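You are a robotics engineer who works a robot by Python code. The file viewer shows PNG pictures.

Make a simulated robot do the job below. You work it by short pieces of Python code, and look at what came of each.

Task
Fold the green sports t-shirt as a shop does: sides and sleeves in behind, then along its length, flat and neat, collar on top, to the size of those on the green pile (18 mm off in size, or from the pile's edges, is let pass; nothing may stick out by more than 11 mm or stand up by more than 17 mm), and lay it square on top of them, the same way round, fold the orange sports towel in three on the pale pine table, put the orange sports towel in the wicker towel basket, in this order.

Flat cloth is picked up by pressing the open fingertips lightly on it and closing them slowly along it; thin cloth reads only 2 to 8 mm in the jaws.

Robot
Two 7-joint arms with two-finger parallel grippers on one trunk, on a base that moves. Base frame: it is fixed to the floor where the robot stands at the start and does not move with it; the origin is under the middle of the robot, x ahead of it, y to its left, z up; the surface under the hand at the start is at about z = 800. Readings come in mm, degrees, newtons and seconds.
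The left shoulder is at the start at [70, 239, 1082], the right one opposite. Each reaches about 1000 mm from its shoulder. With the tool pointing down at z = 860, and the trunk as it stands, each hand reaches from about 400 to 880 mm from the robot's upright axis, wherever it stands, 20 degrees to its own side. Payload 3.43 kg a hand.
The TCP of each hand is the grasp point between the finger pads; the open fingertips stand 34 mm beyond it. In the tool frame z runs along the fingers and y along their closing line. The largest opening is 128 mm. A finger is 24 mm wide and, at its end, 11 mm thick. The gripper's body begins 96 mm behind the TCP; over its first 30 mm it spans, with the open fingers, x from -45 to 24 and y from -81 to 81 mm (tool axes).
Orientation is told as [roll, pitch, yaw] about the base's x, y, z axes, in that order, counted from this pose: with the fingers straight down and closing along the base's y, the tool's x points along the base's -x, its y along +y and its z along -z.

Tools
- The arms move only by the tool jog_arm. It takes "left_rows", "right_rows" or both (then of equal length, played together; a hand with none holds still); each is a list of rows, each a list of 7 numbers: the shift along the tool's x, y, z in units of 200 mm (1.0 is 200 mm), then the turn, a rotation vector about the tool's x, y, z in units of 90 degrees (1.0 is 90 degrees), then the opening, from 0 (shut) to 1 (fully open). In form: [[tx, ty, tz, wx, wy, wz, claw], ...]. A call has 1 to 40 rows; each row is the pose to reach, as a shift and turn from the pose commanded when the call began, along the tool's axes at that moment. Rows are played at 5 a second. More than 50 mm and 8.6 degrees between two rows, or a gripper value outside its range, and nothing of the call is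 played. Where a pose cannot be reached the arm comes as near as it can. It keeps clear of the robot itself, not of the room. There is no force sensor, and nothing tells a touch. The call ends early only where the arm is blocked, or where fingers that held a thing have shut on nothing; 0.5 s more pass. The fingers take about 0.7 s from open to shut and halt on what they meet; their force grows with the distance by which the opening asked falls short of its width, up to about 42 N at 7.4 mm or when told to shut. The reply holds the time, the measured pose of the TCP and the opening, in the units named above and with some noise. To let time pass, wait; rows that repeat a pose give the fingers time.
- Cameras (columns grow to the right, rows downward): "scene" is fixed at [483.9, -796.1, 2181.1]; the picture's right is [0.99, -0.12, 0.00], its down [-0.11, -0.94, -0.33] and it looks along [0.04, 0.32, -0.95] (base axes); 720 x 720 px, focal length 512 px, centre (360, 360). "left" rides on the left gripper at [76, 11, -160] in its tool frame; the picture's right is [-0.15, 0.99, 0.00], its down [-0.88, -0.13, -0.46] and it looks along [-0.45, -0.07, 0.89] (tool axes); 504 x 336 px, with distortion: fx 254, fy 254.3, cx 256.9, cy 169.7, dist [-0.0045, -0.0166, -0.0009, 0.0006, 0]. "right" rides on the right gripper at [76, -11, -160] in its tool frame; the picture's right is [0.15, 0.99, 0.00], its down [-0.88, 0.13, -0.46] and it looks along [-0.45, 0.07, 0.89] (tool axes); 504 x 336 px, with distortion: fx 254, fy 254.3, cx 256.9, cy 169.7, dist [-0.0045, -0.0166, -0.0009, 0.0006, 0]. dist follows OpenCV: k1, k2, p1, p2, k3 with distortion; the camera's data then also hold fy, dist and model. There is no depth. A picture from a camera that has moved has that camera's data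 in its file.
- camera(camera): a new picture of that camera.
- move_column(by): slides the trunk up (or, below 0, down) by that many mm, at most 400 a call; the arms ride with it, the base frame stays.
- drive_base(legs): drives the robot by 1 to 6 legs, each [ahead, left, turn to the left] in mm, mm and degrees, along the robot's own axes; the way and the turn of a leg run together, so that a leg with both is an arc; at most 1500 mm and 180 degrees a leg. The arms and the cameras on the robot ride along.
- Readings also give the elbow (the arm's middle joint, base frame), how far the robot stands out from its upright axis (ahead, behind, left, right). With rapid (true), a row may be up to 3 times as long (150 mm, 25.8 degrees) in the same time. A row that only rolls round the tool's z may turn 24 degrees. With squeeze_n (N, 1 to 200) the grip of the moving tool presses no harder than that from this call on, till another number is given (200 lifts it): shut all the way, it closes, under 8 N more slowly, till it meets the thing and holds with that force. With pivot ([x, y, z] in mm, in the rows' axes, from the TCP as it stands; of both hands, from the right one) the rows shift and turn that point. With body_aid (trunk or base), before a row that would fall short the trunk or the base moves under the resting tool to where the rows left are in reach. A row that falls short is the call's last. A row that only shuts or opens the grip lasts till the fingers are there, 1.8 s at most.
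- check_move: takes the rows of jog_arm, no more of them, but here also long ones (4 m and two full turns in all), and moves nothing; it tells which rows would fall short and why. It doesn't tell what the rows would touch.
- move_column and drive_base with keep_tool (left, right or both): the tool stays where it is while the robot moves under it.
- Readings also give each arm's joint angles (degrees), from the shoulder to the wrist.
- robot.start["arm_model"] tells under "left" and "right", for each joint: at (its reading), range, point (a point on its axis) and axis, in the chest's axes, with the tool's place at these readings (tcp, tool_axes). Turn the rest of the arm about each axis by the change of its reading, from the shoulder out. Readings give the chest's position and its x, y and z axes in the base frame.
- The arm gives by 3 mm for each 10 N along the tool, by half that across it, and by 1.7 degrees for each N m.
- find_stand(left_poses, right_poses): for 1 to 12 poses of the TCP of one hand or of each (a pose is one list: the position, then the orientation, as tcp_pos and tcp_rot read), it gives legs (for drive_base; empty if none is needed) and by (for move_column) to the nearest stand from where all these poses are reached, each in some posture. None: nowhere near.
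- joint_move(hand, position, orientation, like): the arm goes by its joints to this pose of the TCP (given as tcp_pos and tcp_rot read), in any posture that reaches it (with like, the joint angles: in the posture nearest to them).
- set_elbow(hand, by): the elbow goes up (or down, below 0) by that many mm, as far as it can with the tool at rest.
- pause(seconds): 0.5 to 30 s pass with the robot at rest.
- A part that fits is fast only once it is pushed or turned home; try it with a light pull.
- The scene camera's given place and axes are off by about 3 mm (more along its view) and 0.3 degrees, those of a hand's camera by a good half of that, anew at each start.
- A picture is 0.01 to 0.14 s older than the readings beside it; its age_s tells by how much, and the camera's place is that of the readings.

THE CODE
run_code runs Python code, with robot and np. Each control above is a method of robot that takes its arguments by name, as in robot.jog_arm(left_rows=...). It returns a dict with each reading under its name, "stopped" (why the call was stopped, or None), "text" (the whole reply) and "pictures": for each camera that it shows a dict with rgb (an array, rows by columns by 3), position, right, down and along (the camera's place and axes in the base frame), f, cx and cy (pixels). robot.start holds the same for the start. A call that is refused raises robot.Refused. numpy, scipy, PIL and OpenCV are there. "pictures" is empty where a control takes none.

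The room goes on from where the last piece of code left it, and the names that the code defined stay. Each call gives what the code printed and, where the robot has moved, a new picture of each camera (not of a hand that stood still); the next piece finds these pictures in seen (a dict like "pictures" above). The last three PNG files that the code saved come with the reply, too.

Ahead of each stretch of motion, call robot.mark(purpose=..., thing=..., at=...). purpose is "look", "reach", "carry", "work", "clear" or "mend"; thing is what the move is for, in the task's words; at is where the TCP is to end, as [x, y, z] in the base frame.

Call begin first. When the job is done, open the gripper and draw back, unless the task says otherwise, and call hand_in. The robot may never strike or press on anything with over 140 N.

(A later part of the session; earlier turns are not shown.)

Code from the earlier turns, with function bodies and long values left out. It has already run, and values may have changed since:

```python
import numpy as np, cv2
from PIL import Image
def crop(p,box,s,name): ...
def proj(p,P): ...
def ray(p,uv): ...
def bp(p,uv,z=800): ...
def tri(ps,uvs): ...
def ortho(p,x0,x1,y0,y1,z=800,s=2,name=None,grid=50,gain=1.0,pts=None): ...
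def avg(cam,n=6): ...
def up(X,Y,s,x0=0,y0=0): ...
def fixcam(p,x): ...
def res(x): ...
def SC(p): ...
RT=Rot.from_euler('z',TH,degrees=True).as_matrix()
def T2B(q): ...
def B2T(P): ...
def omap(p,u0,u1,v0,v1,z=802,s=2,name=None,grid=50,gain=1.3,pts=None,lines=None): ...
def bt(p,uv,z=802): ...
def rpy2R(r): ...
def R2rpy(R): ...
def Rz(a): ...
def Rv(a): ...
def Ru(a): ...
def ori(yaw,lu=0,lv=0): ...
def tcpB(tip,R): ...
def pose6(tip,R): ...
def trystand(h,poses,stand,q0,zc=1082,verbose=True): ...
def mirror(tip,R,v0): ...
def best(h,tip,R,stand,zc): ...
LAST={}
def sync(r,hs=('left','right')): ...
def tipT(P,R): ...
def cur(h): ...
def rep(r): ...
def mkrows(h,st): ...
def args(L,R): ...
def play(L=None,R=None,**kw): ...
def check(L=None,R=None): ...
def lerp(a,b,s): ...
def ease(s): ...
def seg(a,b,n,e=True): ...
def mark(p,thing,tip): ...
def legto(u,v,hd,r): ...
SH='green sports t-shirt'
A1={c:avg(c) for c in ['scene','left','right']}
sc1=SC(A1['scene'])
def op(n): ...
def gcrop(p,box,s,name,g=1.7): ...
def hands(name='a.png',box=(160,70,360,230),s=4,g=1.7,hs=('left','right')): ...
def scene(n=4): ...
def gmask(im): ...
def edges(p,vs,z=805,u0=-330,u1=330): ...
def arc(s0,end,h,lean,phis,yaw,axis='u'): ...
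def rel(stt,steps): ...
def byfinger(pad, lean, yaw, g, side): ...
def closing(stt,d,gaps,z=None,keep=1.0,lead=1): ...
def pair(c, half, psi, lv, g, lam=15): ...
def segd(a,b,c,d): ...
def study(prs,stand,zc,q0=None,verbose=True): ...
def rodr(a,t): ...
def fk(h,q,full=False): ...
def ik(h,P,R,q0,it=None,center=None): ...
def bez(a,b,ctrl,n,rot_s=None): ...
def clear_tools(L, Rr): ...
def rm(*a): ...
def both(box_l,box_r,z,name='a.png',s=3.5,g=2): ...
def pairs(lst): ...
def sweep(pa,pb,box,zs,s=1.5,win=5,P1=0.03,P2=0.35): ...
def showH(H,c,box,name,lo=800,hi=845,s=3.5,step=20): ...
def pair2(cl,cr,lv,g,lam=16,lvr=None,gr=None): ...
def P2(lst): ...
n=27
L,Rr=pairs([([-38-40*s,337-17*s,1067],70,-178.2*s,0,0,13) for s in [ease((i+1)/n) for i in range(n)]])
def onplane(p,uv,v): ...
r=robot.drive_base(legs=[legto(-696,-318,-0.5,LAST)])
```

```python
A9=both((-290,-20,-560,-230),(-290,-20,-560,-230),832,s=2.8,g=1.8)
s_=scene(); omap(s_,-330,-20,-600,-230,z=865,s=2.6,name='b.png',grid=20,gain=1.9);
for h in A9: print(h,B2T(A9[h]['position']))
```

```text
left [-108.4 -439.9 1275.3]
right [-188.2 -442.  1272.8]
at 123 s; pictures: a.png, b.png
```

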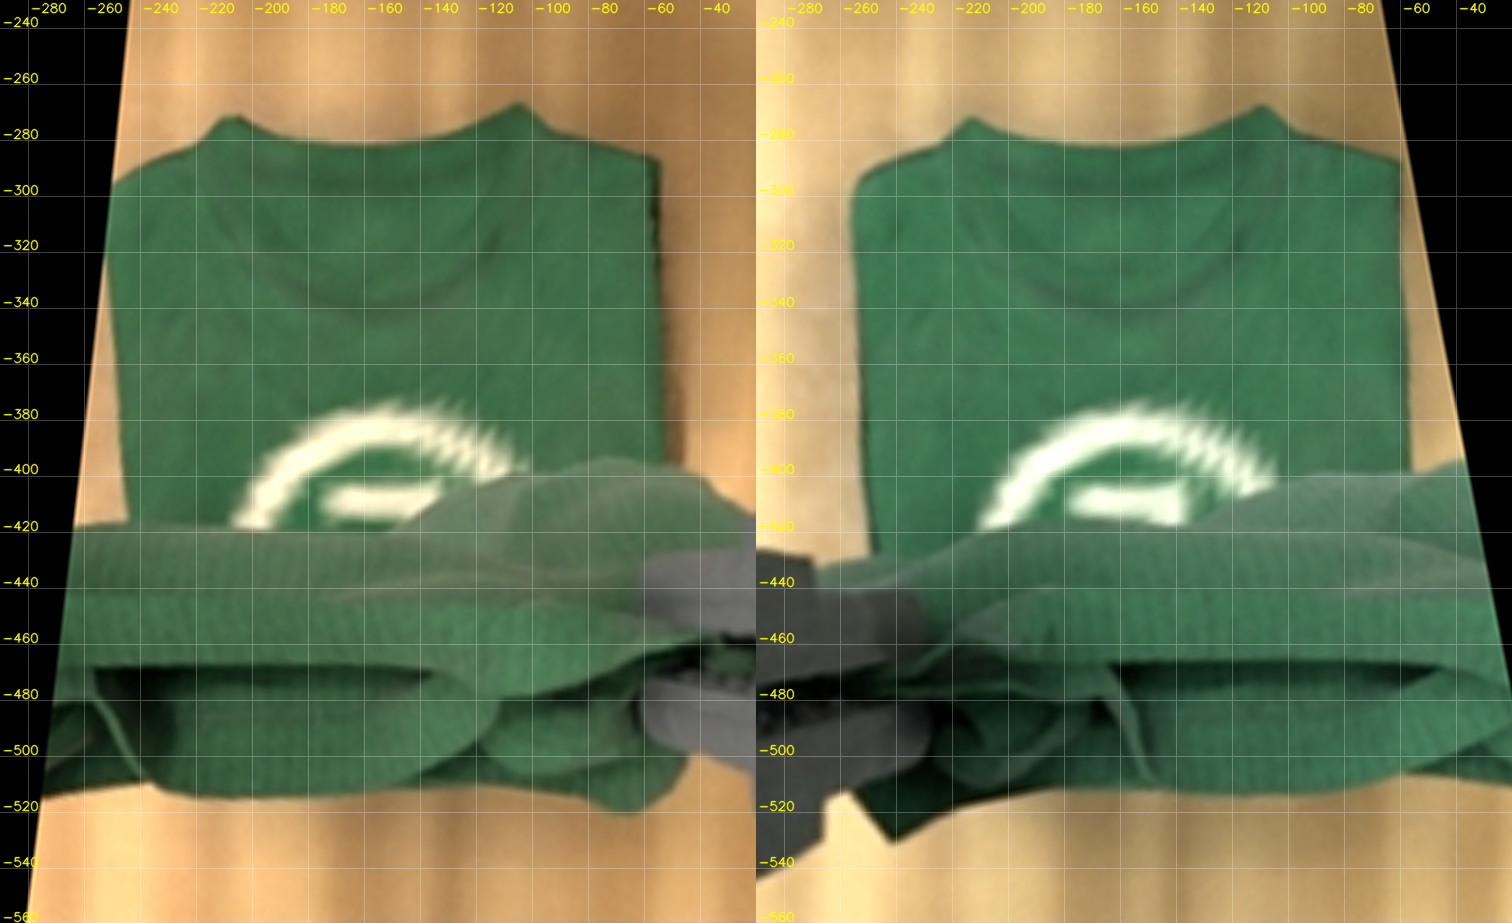

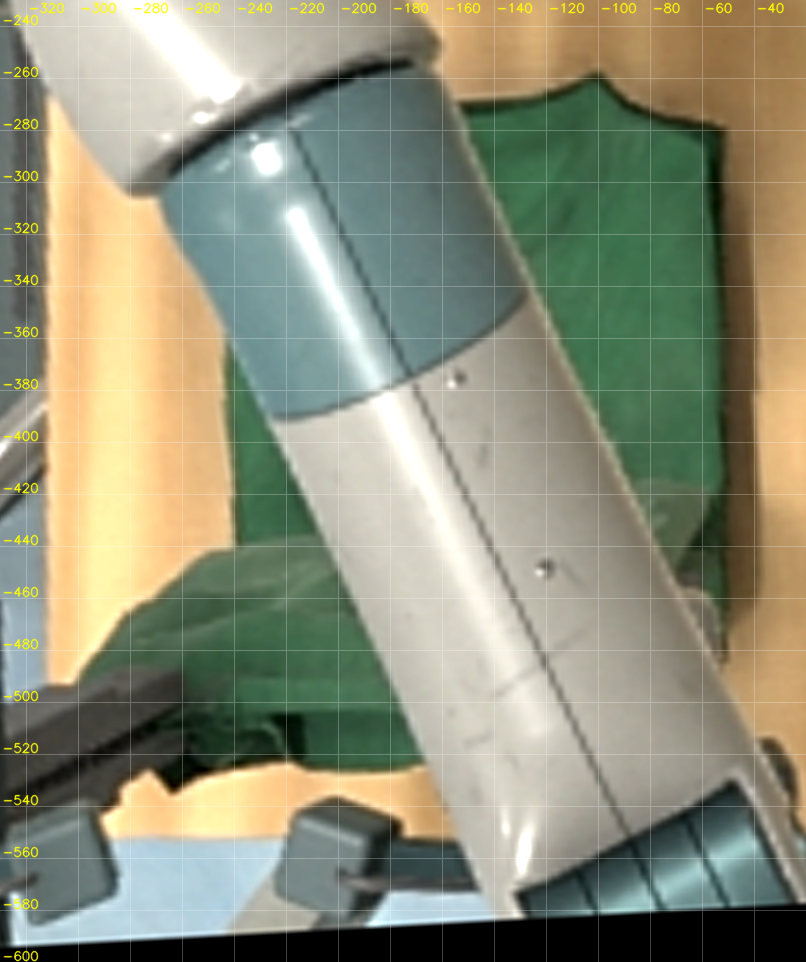

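```python
def uc(v): return -150-(v+511)*0.032
lay=[(-462,1066,3),(-480,1063,7),(-501,1057,12),(-521,1049,17),(-535,1038,20),(-540,1026,22),(-535,1018,23),(-522,1015,24),(-507,1011,25),(-492,1003,26),(-477,991,27),(-462,978,28),(-447,965,30),(-432,952,32)]
L,Rr=pairs([([uc(v) if i>3 else -147.5-0.5*i,v,z],70,-178,-lv,0,13) for i,(v,z,lv) in enumerate(lay)]); check(L,Rr)
```

```text
every row is in reach
at 124 s; pictures: scene
```

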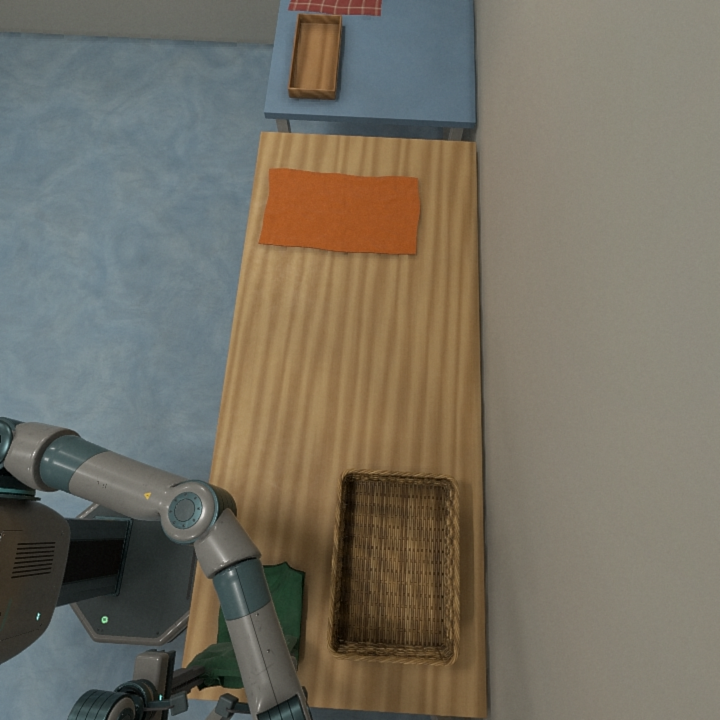

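```python
mark('carry',SH,[-156,-326,857]); r=play(L,Rr)
A9=both((-290,-20,-600,-260),(-290,-20,-600,-260),845,s=2.6,g=1.8)
s_=scene(2); omap(s_,-330,-20,-600,-230,z=845,s=2.6,name='b.png',grid=20,gain=1.9);
```

```text
t 128.5 base [-684. -312.] -0.1 chest z 1184.8
  left tip [ -83.  -430.6  951.6] cmd [ -82.6 -429.6  952. ] rpy [-32.4  11.   -5. ] gap 6.8 q [  82.   14.  -79.   82.  -75.   74. -117.]
  right tip [-222.1 -435.9  951.6] cmd [-222.5 -434.4  952. ] rpy [  32.6   10.9 -171.1] gap 4.9 q [ 120.    5. -121.  127.  -83.   85.  106.]
at 128 s; pictures: scene, right, left, a.png, b.png
```

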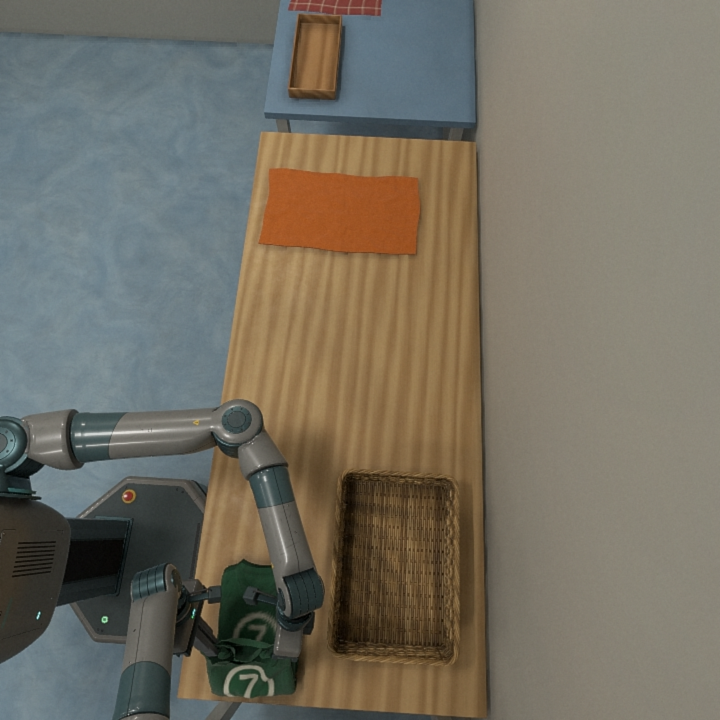

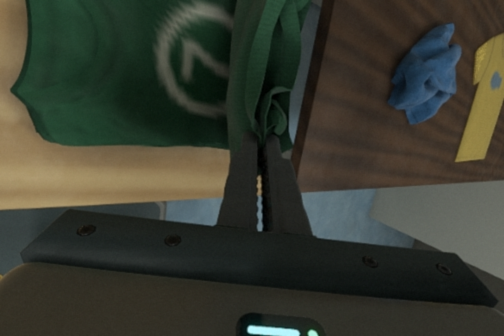

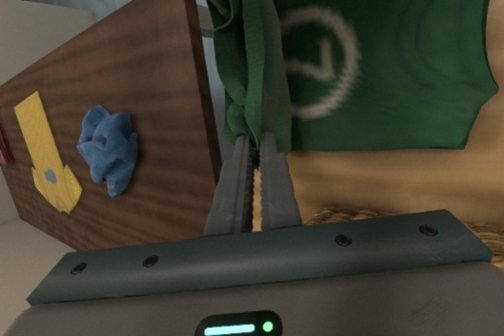

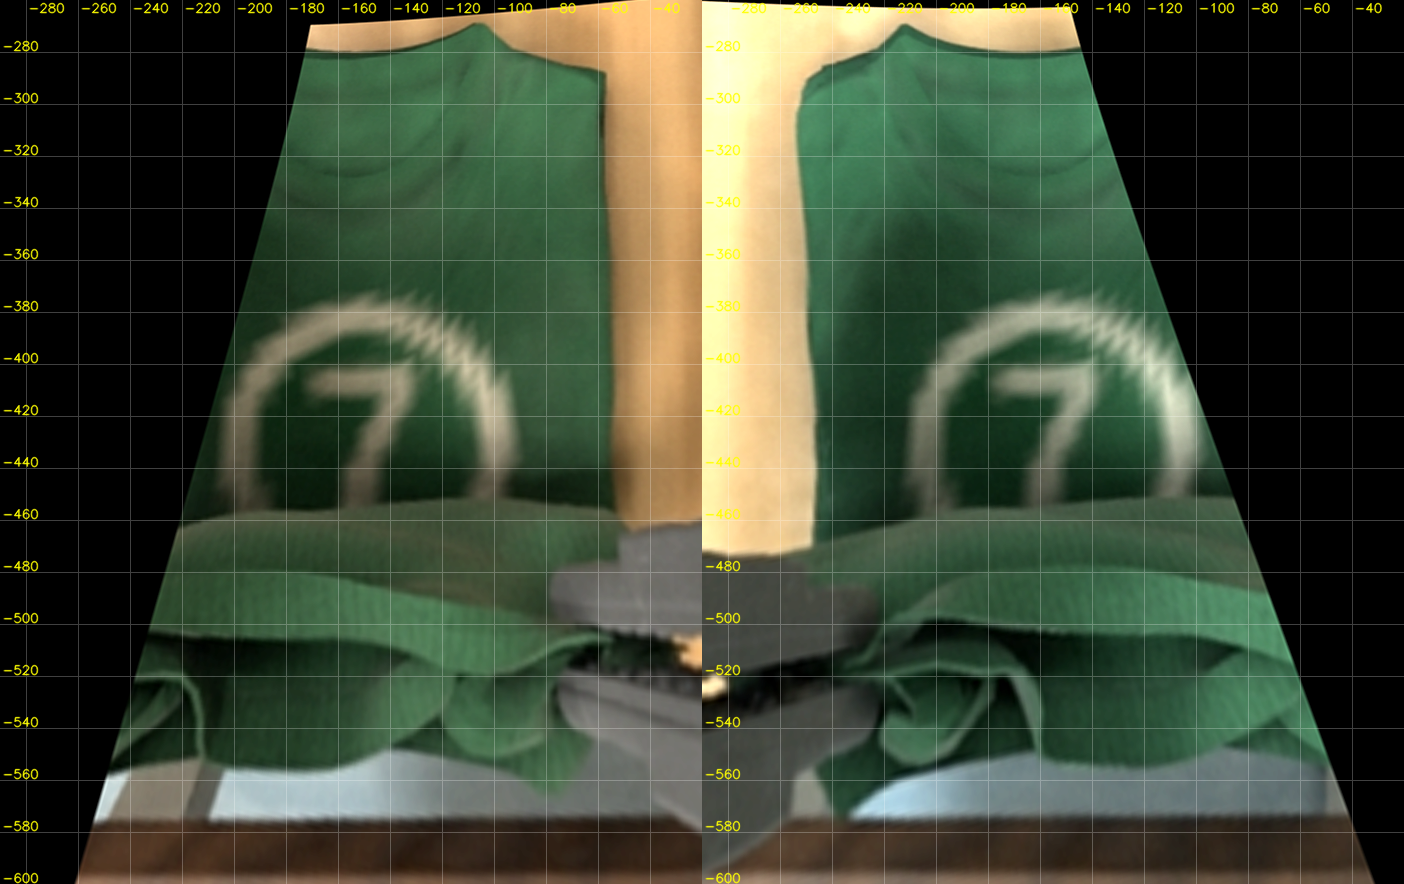

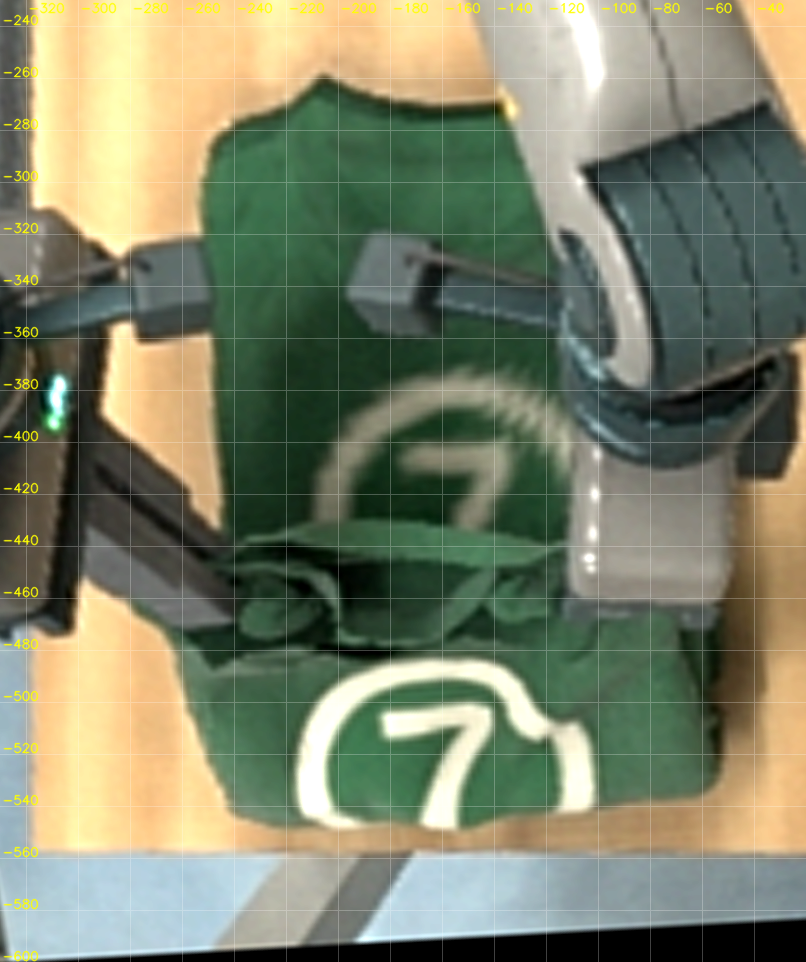

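```python
lay=[(-416,947,34),(-400,939,36),(-385,927,38),(-372,912,40),(-360,897,42),(-350,883,43),(-342,872,44),(-336,865,45)]
L,Rr=pairs([([uc(v),v,z],70,-178,-lv,0,13) for v,z,lv in lay]); check(L,Rr)
r=play(L,Rr)
A9=both((-290,-20,-570,-230),(-290,-20,-570,-230),850,s=2.6,g=1.8)
s_=scene(2); omap(s_,-330,-20,-580,-230,z=850,s=2.8,name='b.png',grid=20,gain=1.9);
```

```text
every row is in reach
t 130.6 base [-684. -312.] -0.1 chest z 1185.1
  left tip [ -86.1 -333.9  864.9] cmd [ -85.6 -333.6  865. ] rpy [-45.7   9.3  -7.3] gap 6.8 q [  67.   29.  -73.   88.  -72.   66. -135.]
  right tip [-224.8 -339.5  864.9] cmd [-225.6 -338.4  865. ] rpy [  45.8    9.1 -168.9] gap 4.9 q [ 105.  -16. -125.  105.  -81.   95.  107.]
at 133 s; pictures: scene, right, left, a.png, b.png
```

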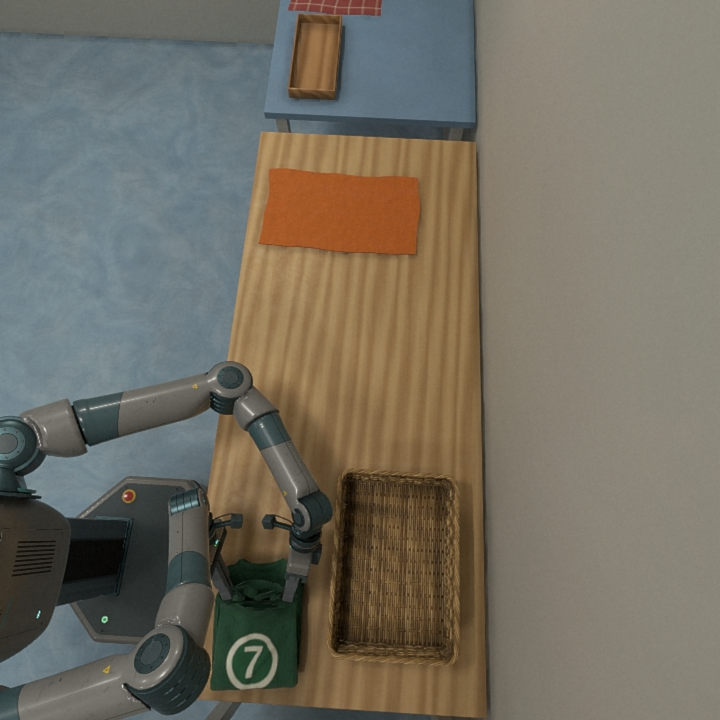

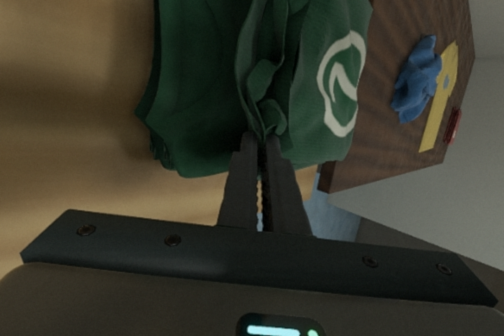

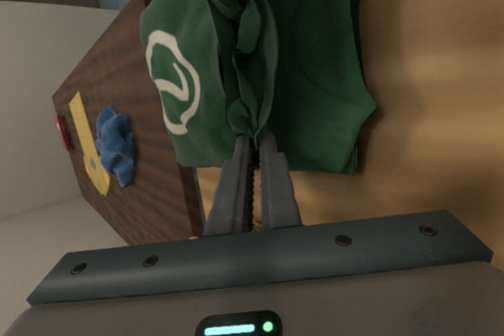

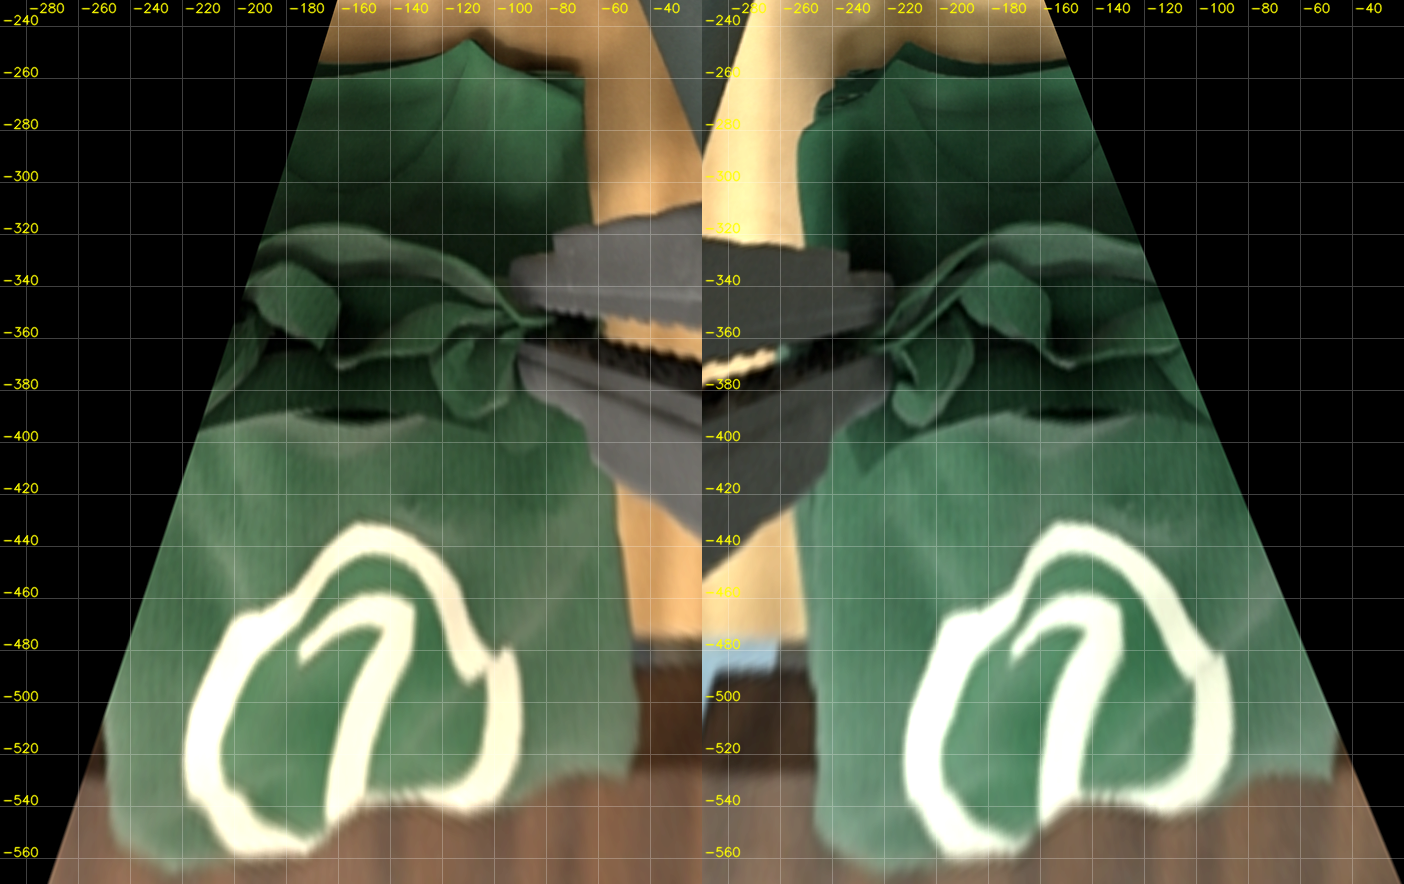

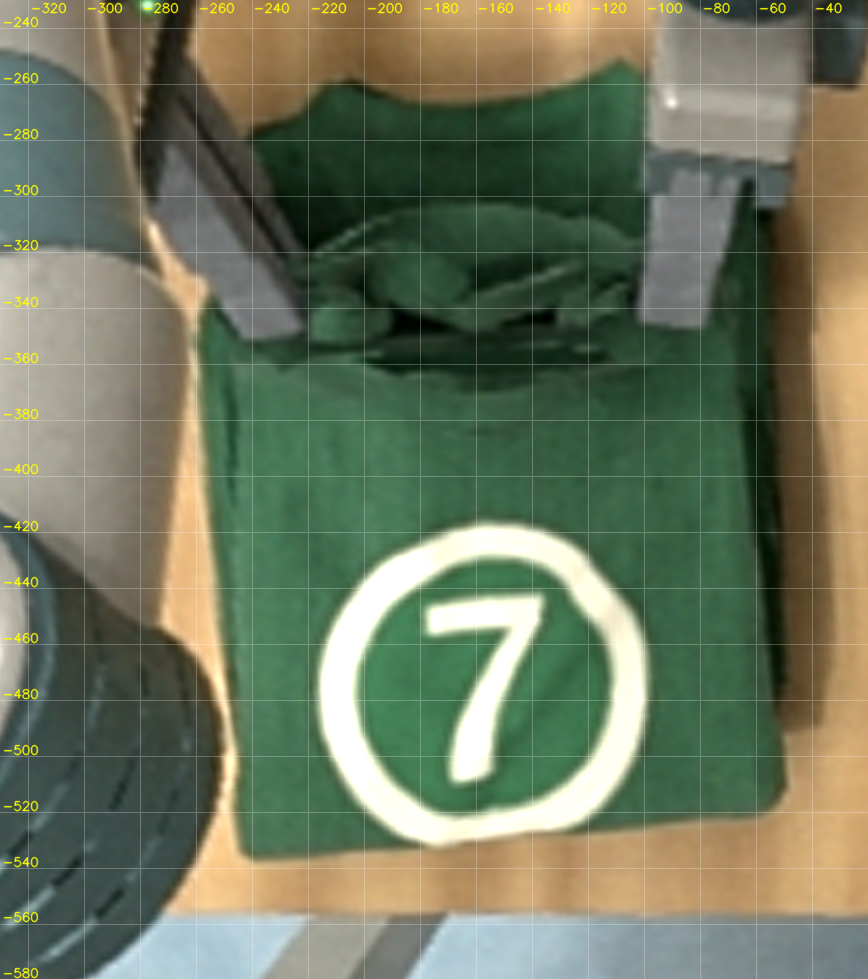

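```python
lay=[(-330,866,44,-178.5),(-322,867,42.5,-179.2),(-314,867,41,-180),(-307,866,40,-180.6),(-304,865,40,-181)]
L,Rr=pairs([([-155,v,z],70,ps,-lv,0,13) for v,z,lv,ps in lay]); check(L,Rr)
r=play(L,Rr)
s_=scene(2); omap(s_,-330,-20,-580,-230,z=850,s=2.8,name='b.png',grid=20,gain=1.9);
gcrop(s_,(195,545,325,705),5,'l.png',1.7); gcrop(sc1,(195,545,325,705),5,'r.png',1.7); im=np.hstack([op('l.png'),op('r.png')]); rm('l.png','r.png'); Image.fromarray(im).save('a.png')
hands('c.png',box=(120,0,390,200),s=3,g=2.3)
```

```text
every row is in reach
t 138.2 base [-684. -312.] -0.1 chest z 1185.3
  left tip [ -85.8 -306.3  865.3] cmd [ -85.  -305.2  865. ] rpy [-40.8  10.2  -9.4] gap 6.8 q [  70.   30.  -76.   87.  -72.   71. -136.]
  right tip [-224.9 -304.4  864.2] cmd [-225.  -302.8  865. ] rpy [  40.9    9.9 -172.3] gap 4.9 q [ 104.  -17. -122.  102.  -80.   94.  107.]
at 139 s; pictures: scene, right, left, b.png, a.png, c.png
```

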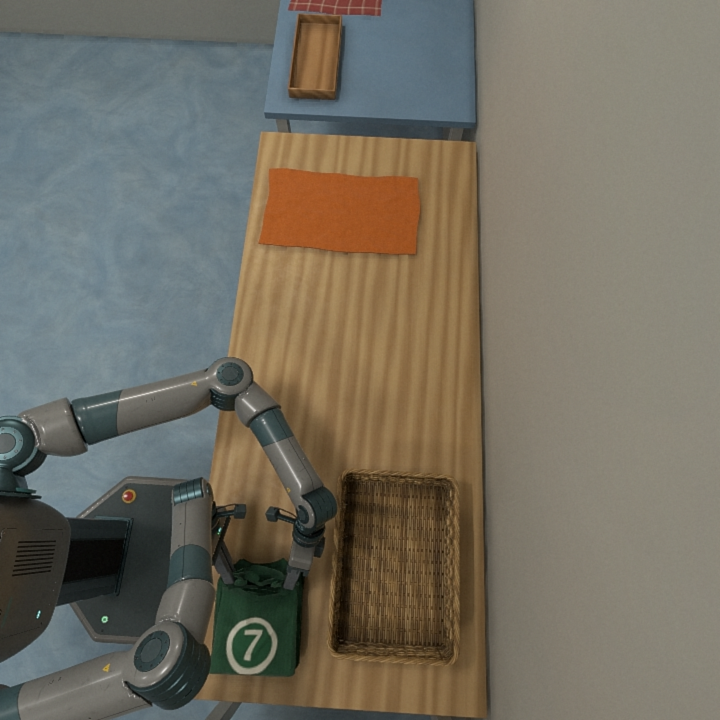

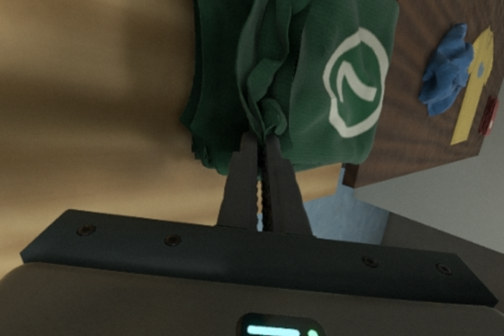

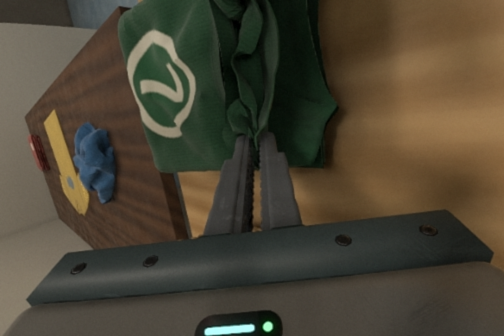

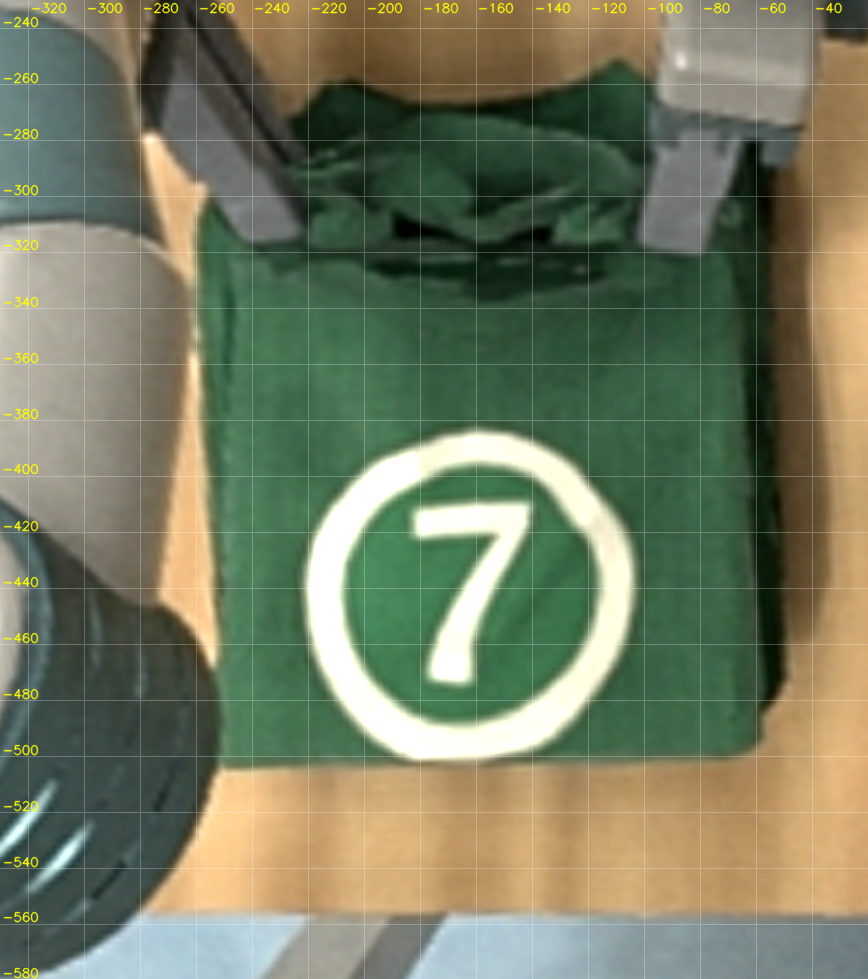

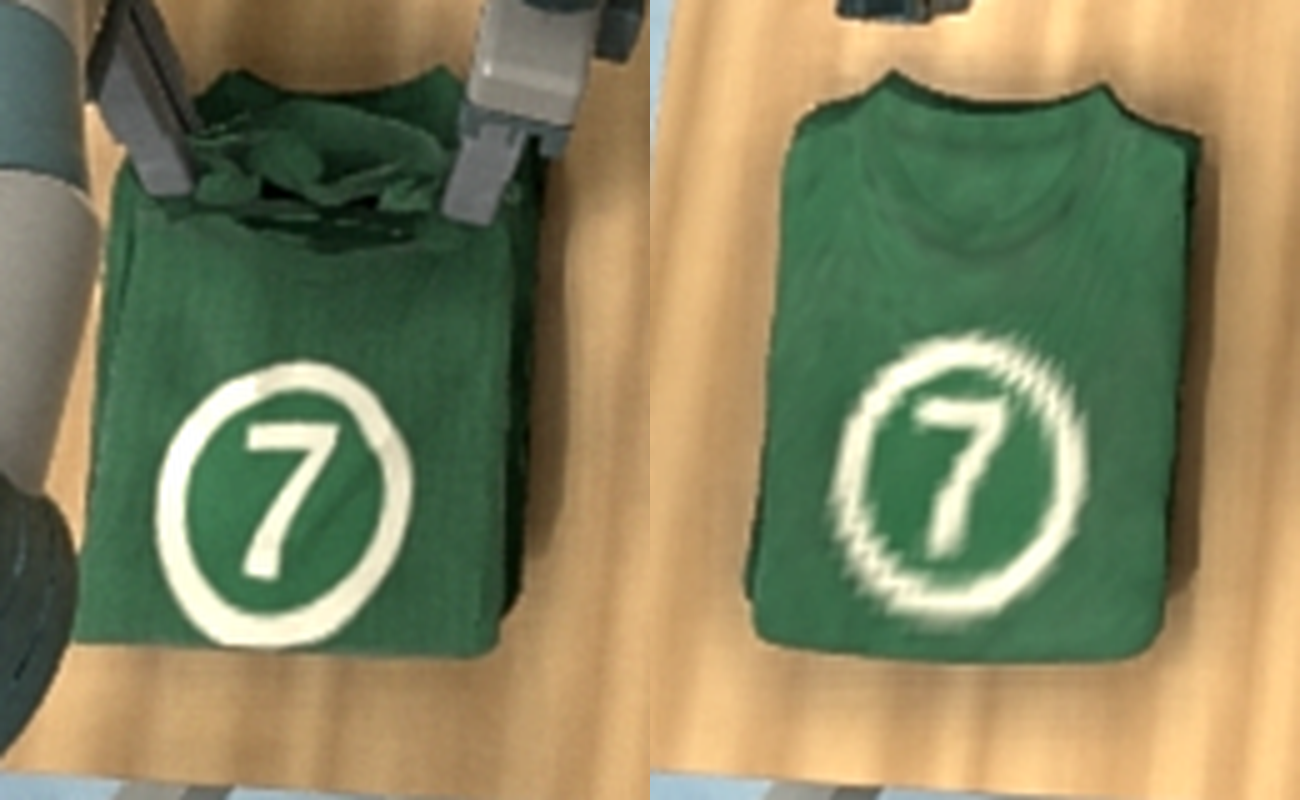

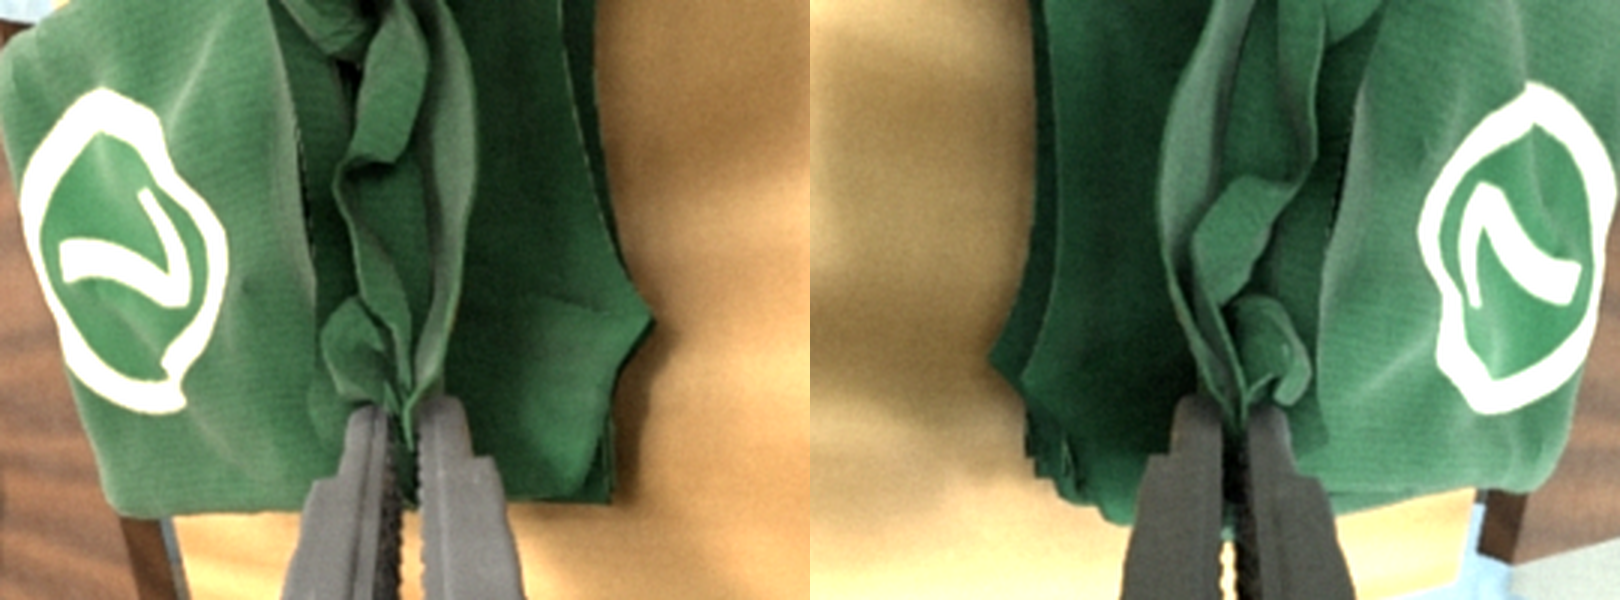

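```python
st_=[(-303,860,0),(-302,855,0),(-301,856,14),(-297,860,26),(-291,864,38)]
L,Rr=pairs([([-155,v,z],70,-181,-40,g,13) for v,z,g in st_]); check(L,Rr)
mark('clear',SH,L[-1][0]); r=play(L,Rr)
s_=scene(2); omap(s_,-330,-20,-580,-230,z=850,s=2.8,name='b.png',grid=20,gain=1.9);
hands('c.png',box=(150,0,360,200),s=3.8,g=2.5)
```

```text
every row is in reach
t 140.3 base [-684. -312.] -0.1 chest z 1185.8
  left tip [ -85.6 -293.4  863.7] cmd [ -85.  -292.2  864. ] rpy [-40.5   9.9  -9.4] gap 37.8 q [  70.   31.  -76.   88.  -72.   71. -137.]
  right tip [-224.4 -291.   863.6] cmd [-225.  -289.8  864. ] rpy [  40.7    9.7 -172.5] gap 37.4 q [ 103.  -17. -120.   99.  -80.   96.  107.]
at 140 s; pictures: scene, right, left, b.png, c.png
```

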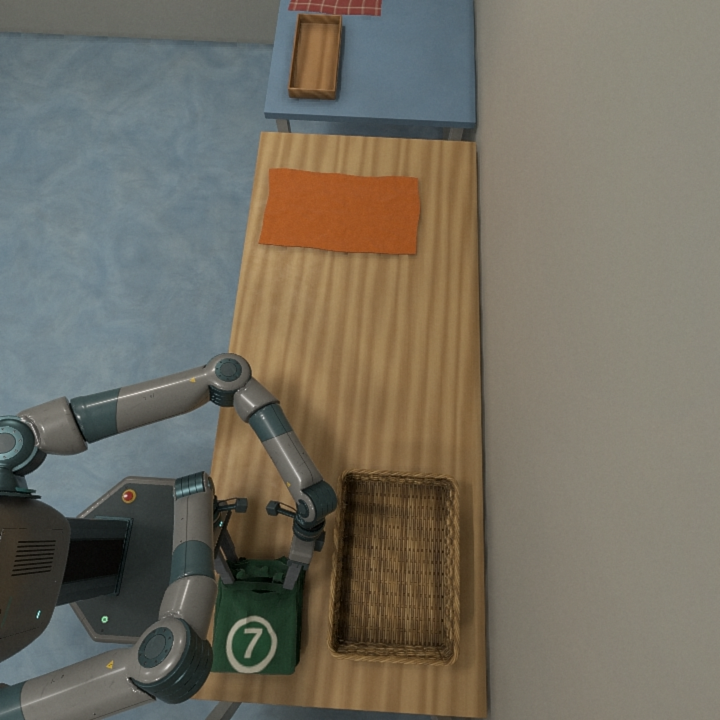

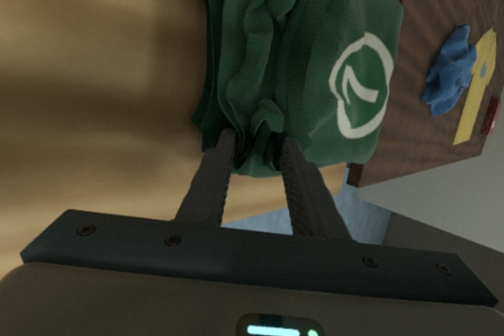

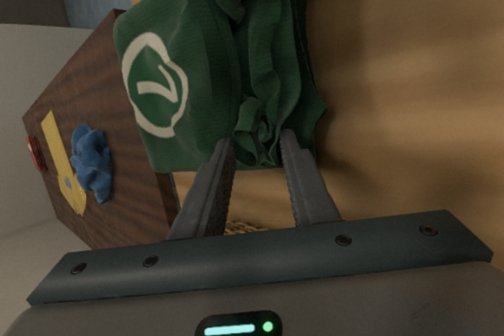

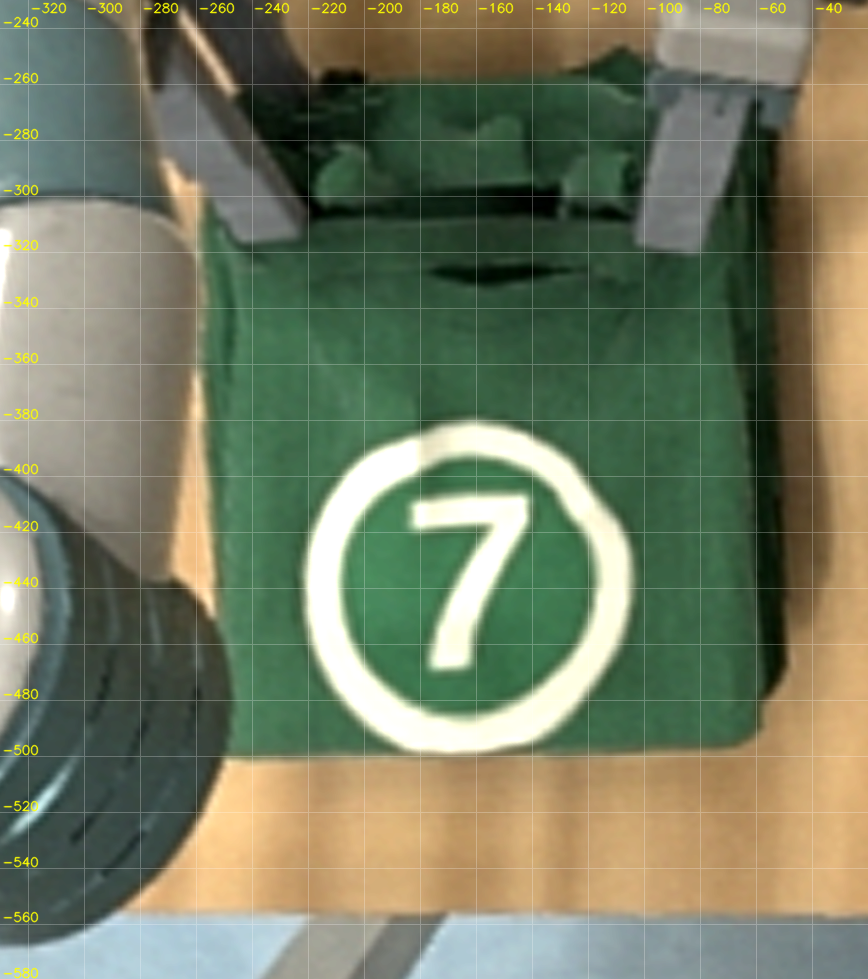

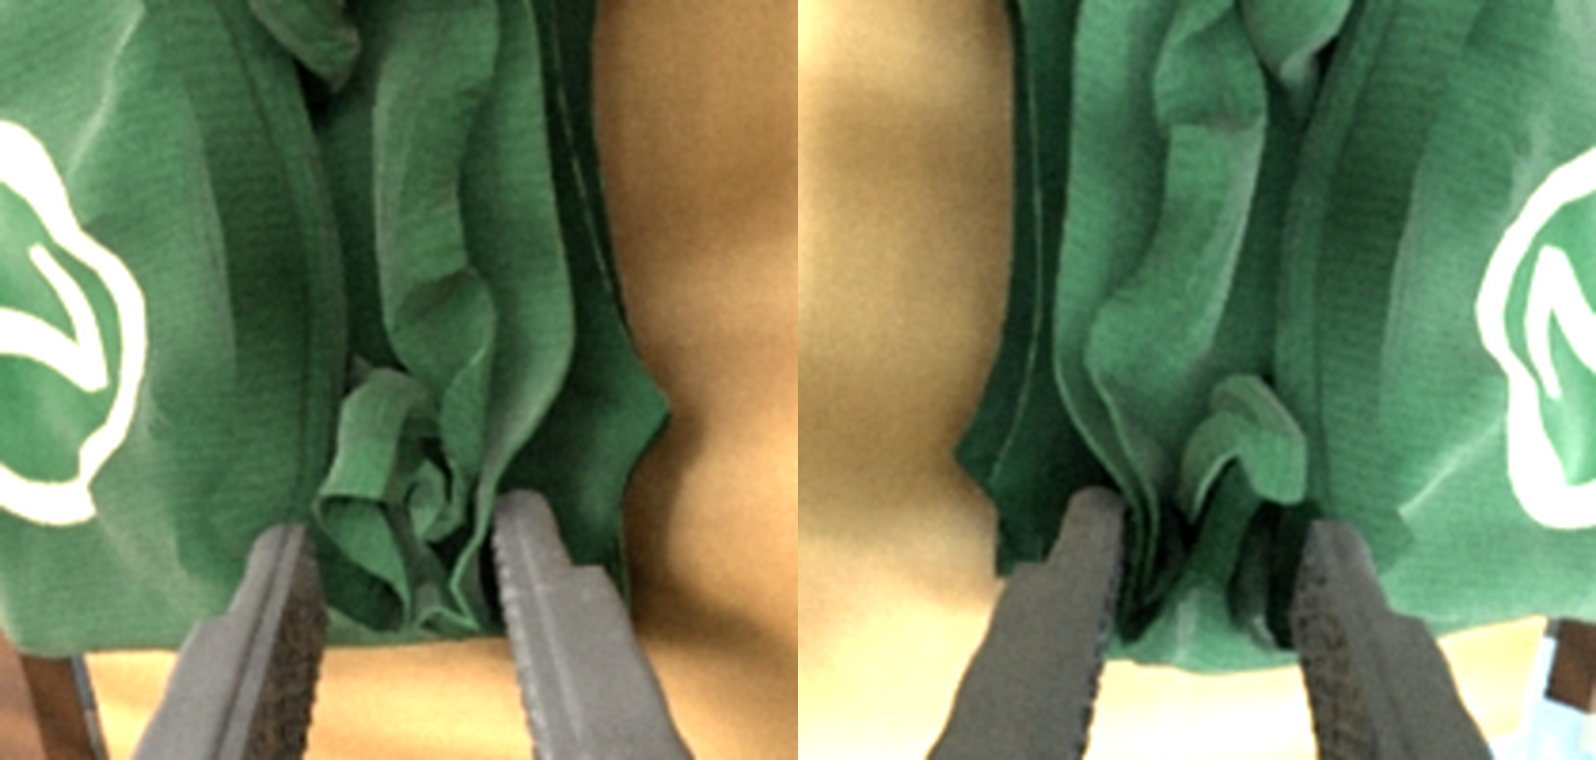

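```python
st_=[(-284,871,38,40,70,13),(-277,882,34,42,69,13.3),(-276,894,28,45,68,13.6),(-283,904,21,50,67,14),(-295,910,14,56,66,14.4),(-308,912,7,62,65,14.8),(-318,912,2,66,64,15),(-322,912,0,70,64,15)]
L,Rr=pairs([([-157,v,z],hf,-180,-lv,g,lam) for v,z,lv,g,hf,lam in st_]); check(L,Rr)
mark('reach',SH,L[-1][0]); r=play(L,Rr)
A10={c:avg(c,8) for c in ['left','right']}
box=(-280,-40,-520,-230); H,c=sweep(A10['left'],A10['right'],box,np.arange(796,890,1.0)); showH(H,c,box,'a.png',lo=820,hi=880)
omap(A10['left'],-280,-40,-400,-230,z=855,s=3.3,name='l.png',grid=20,gain=2.3); omap(A10['right'],-280,-40,-400,-230,z=855,s=3.3,name='r.png',grid=20,gain=2.3); im=np.hstack([op('l.png'),op('r.png')]); rm('l.png','r.png'); Image.fromarray(im).save('b.png')
s_=scene(2); omap(s_,-330,-20,-580,-230,z=850,s=2.8,name='c.png',grid=20,gain=1.9);
```

```text
every row is in reach
t 143.2 base [-684. -312.] -0.1 chest z 1185.9
  left tip [ -93.  -323.5  912.3] cmd [ -93. -322.  912.] rpy [ 0.1 14.8  0.1] gap 69.8 q [  89.   10.  -89.   78.  -78.   96. -111.]
  right tip [-220.8 -323.6  911.3] cmd [-221. -322.  912.] rpy [  -0.1   15.  -180. ] gap 69.5 q [ 107.   14. -110.  131. -102.   74.  118.]
at 143 s; pictures: scene, right, left, a.png, b.png, c.png
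```

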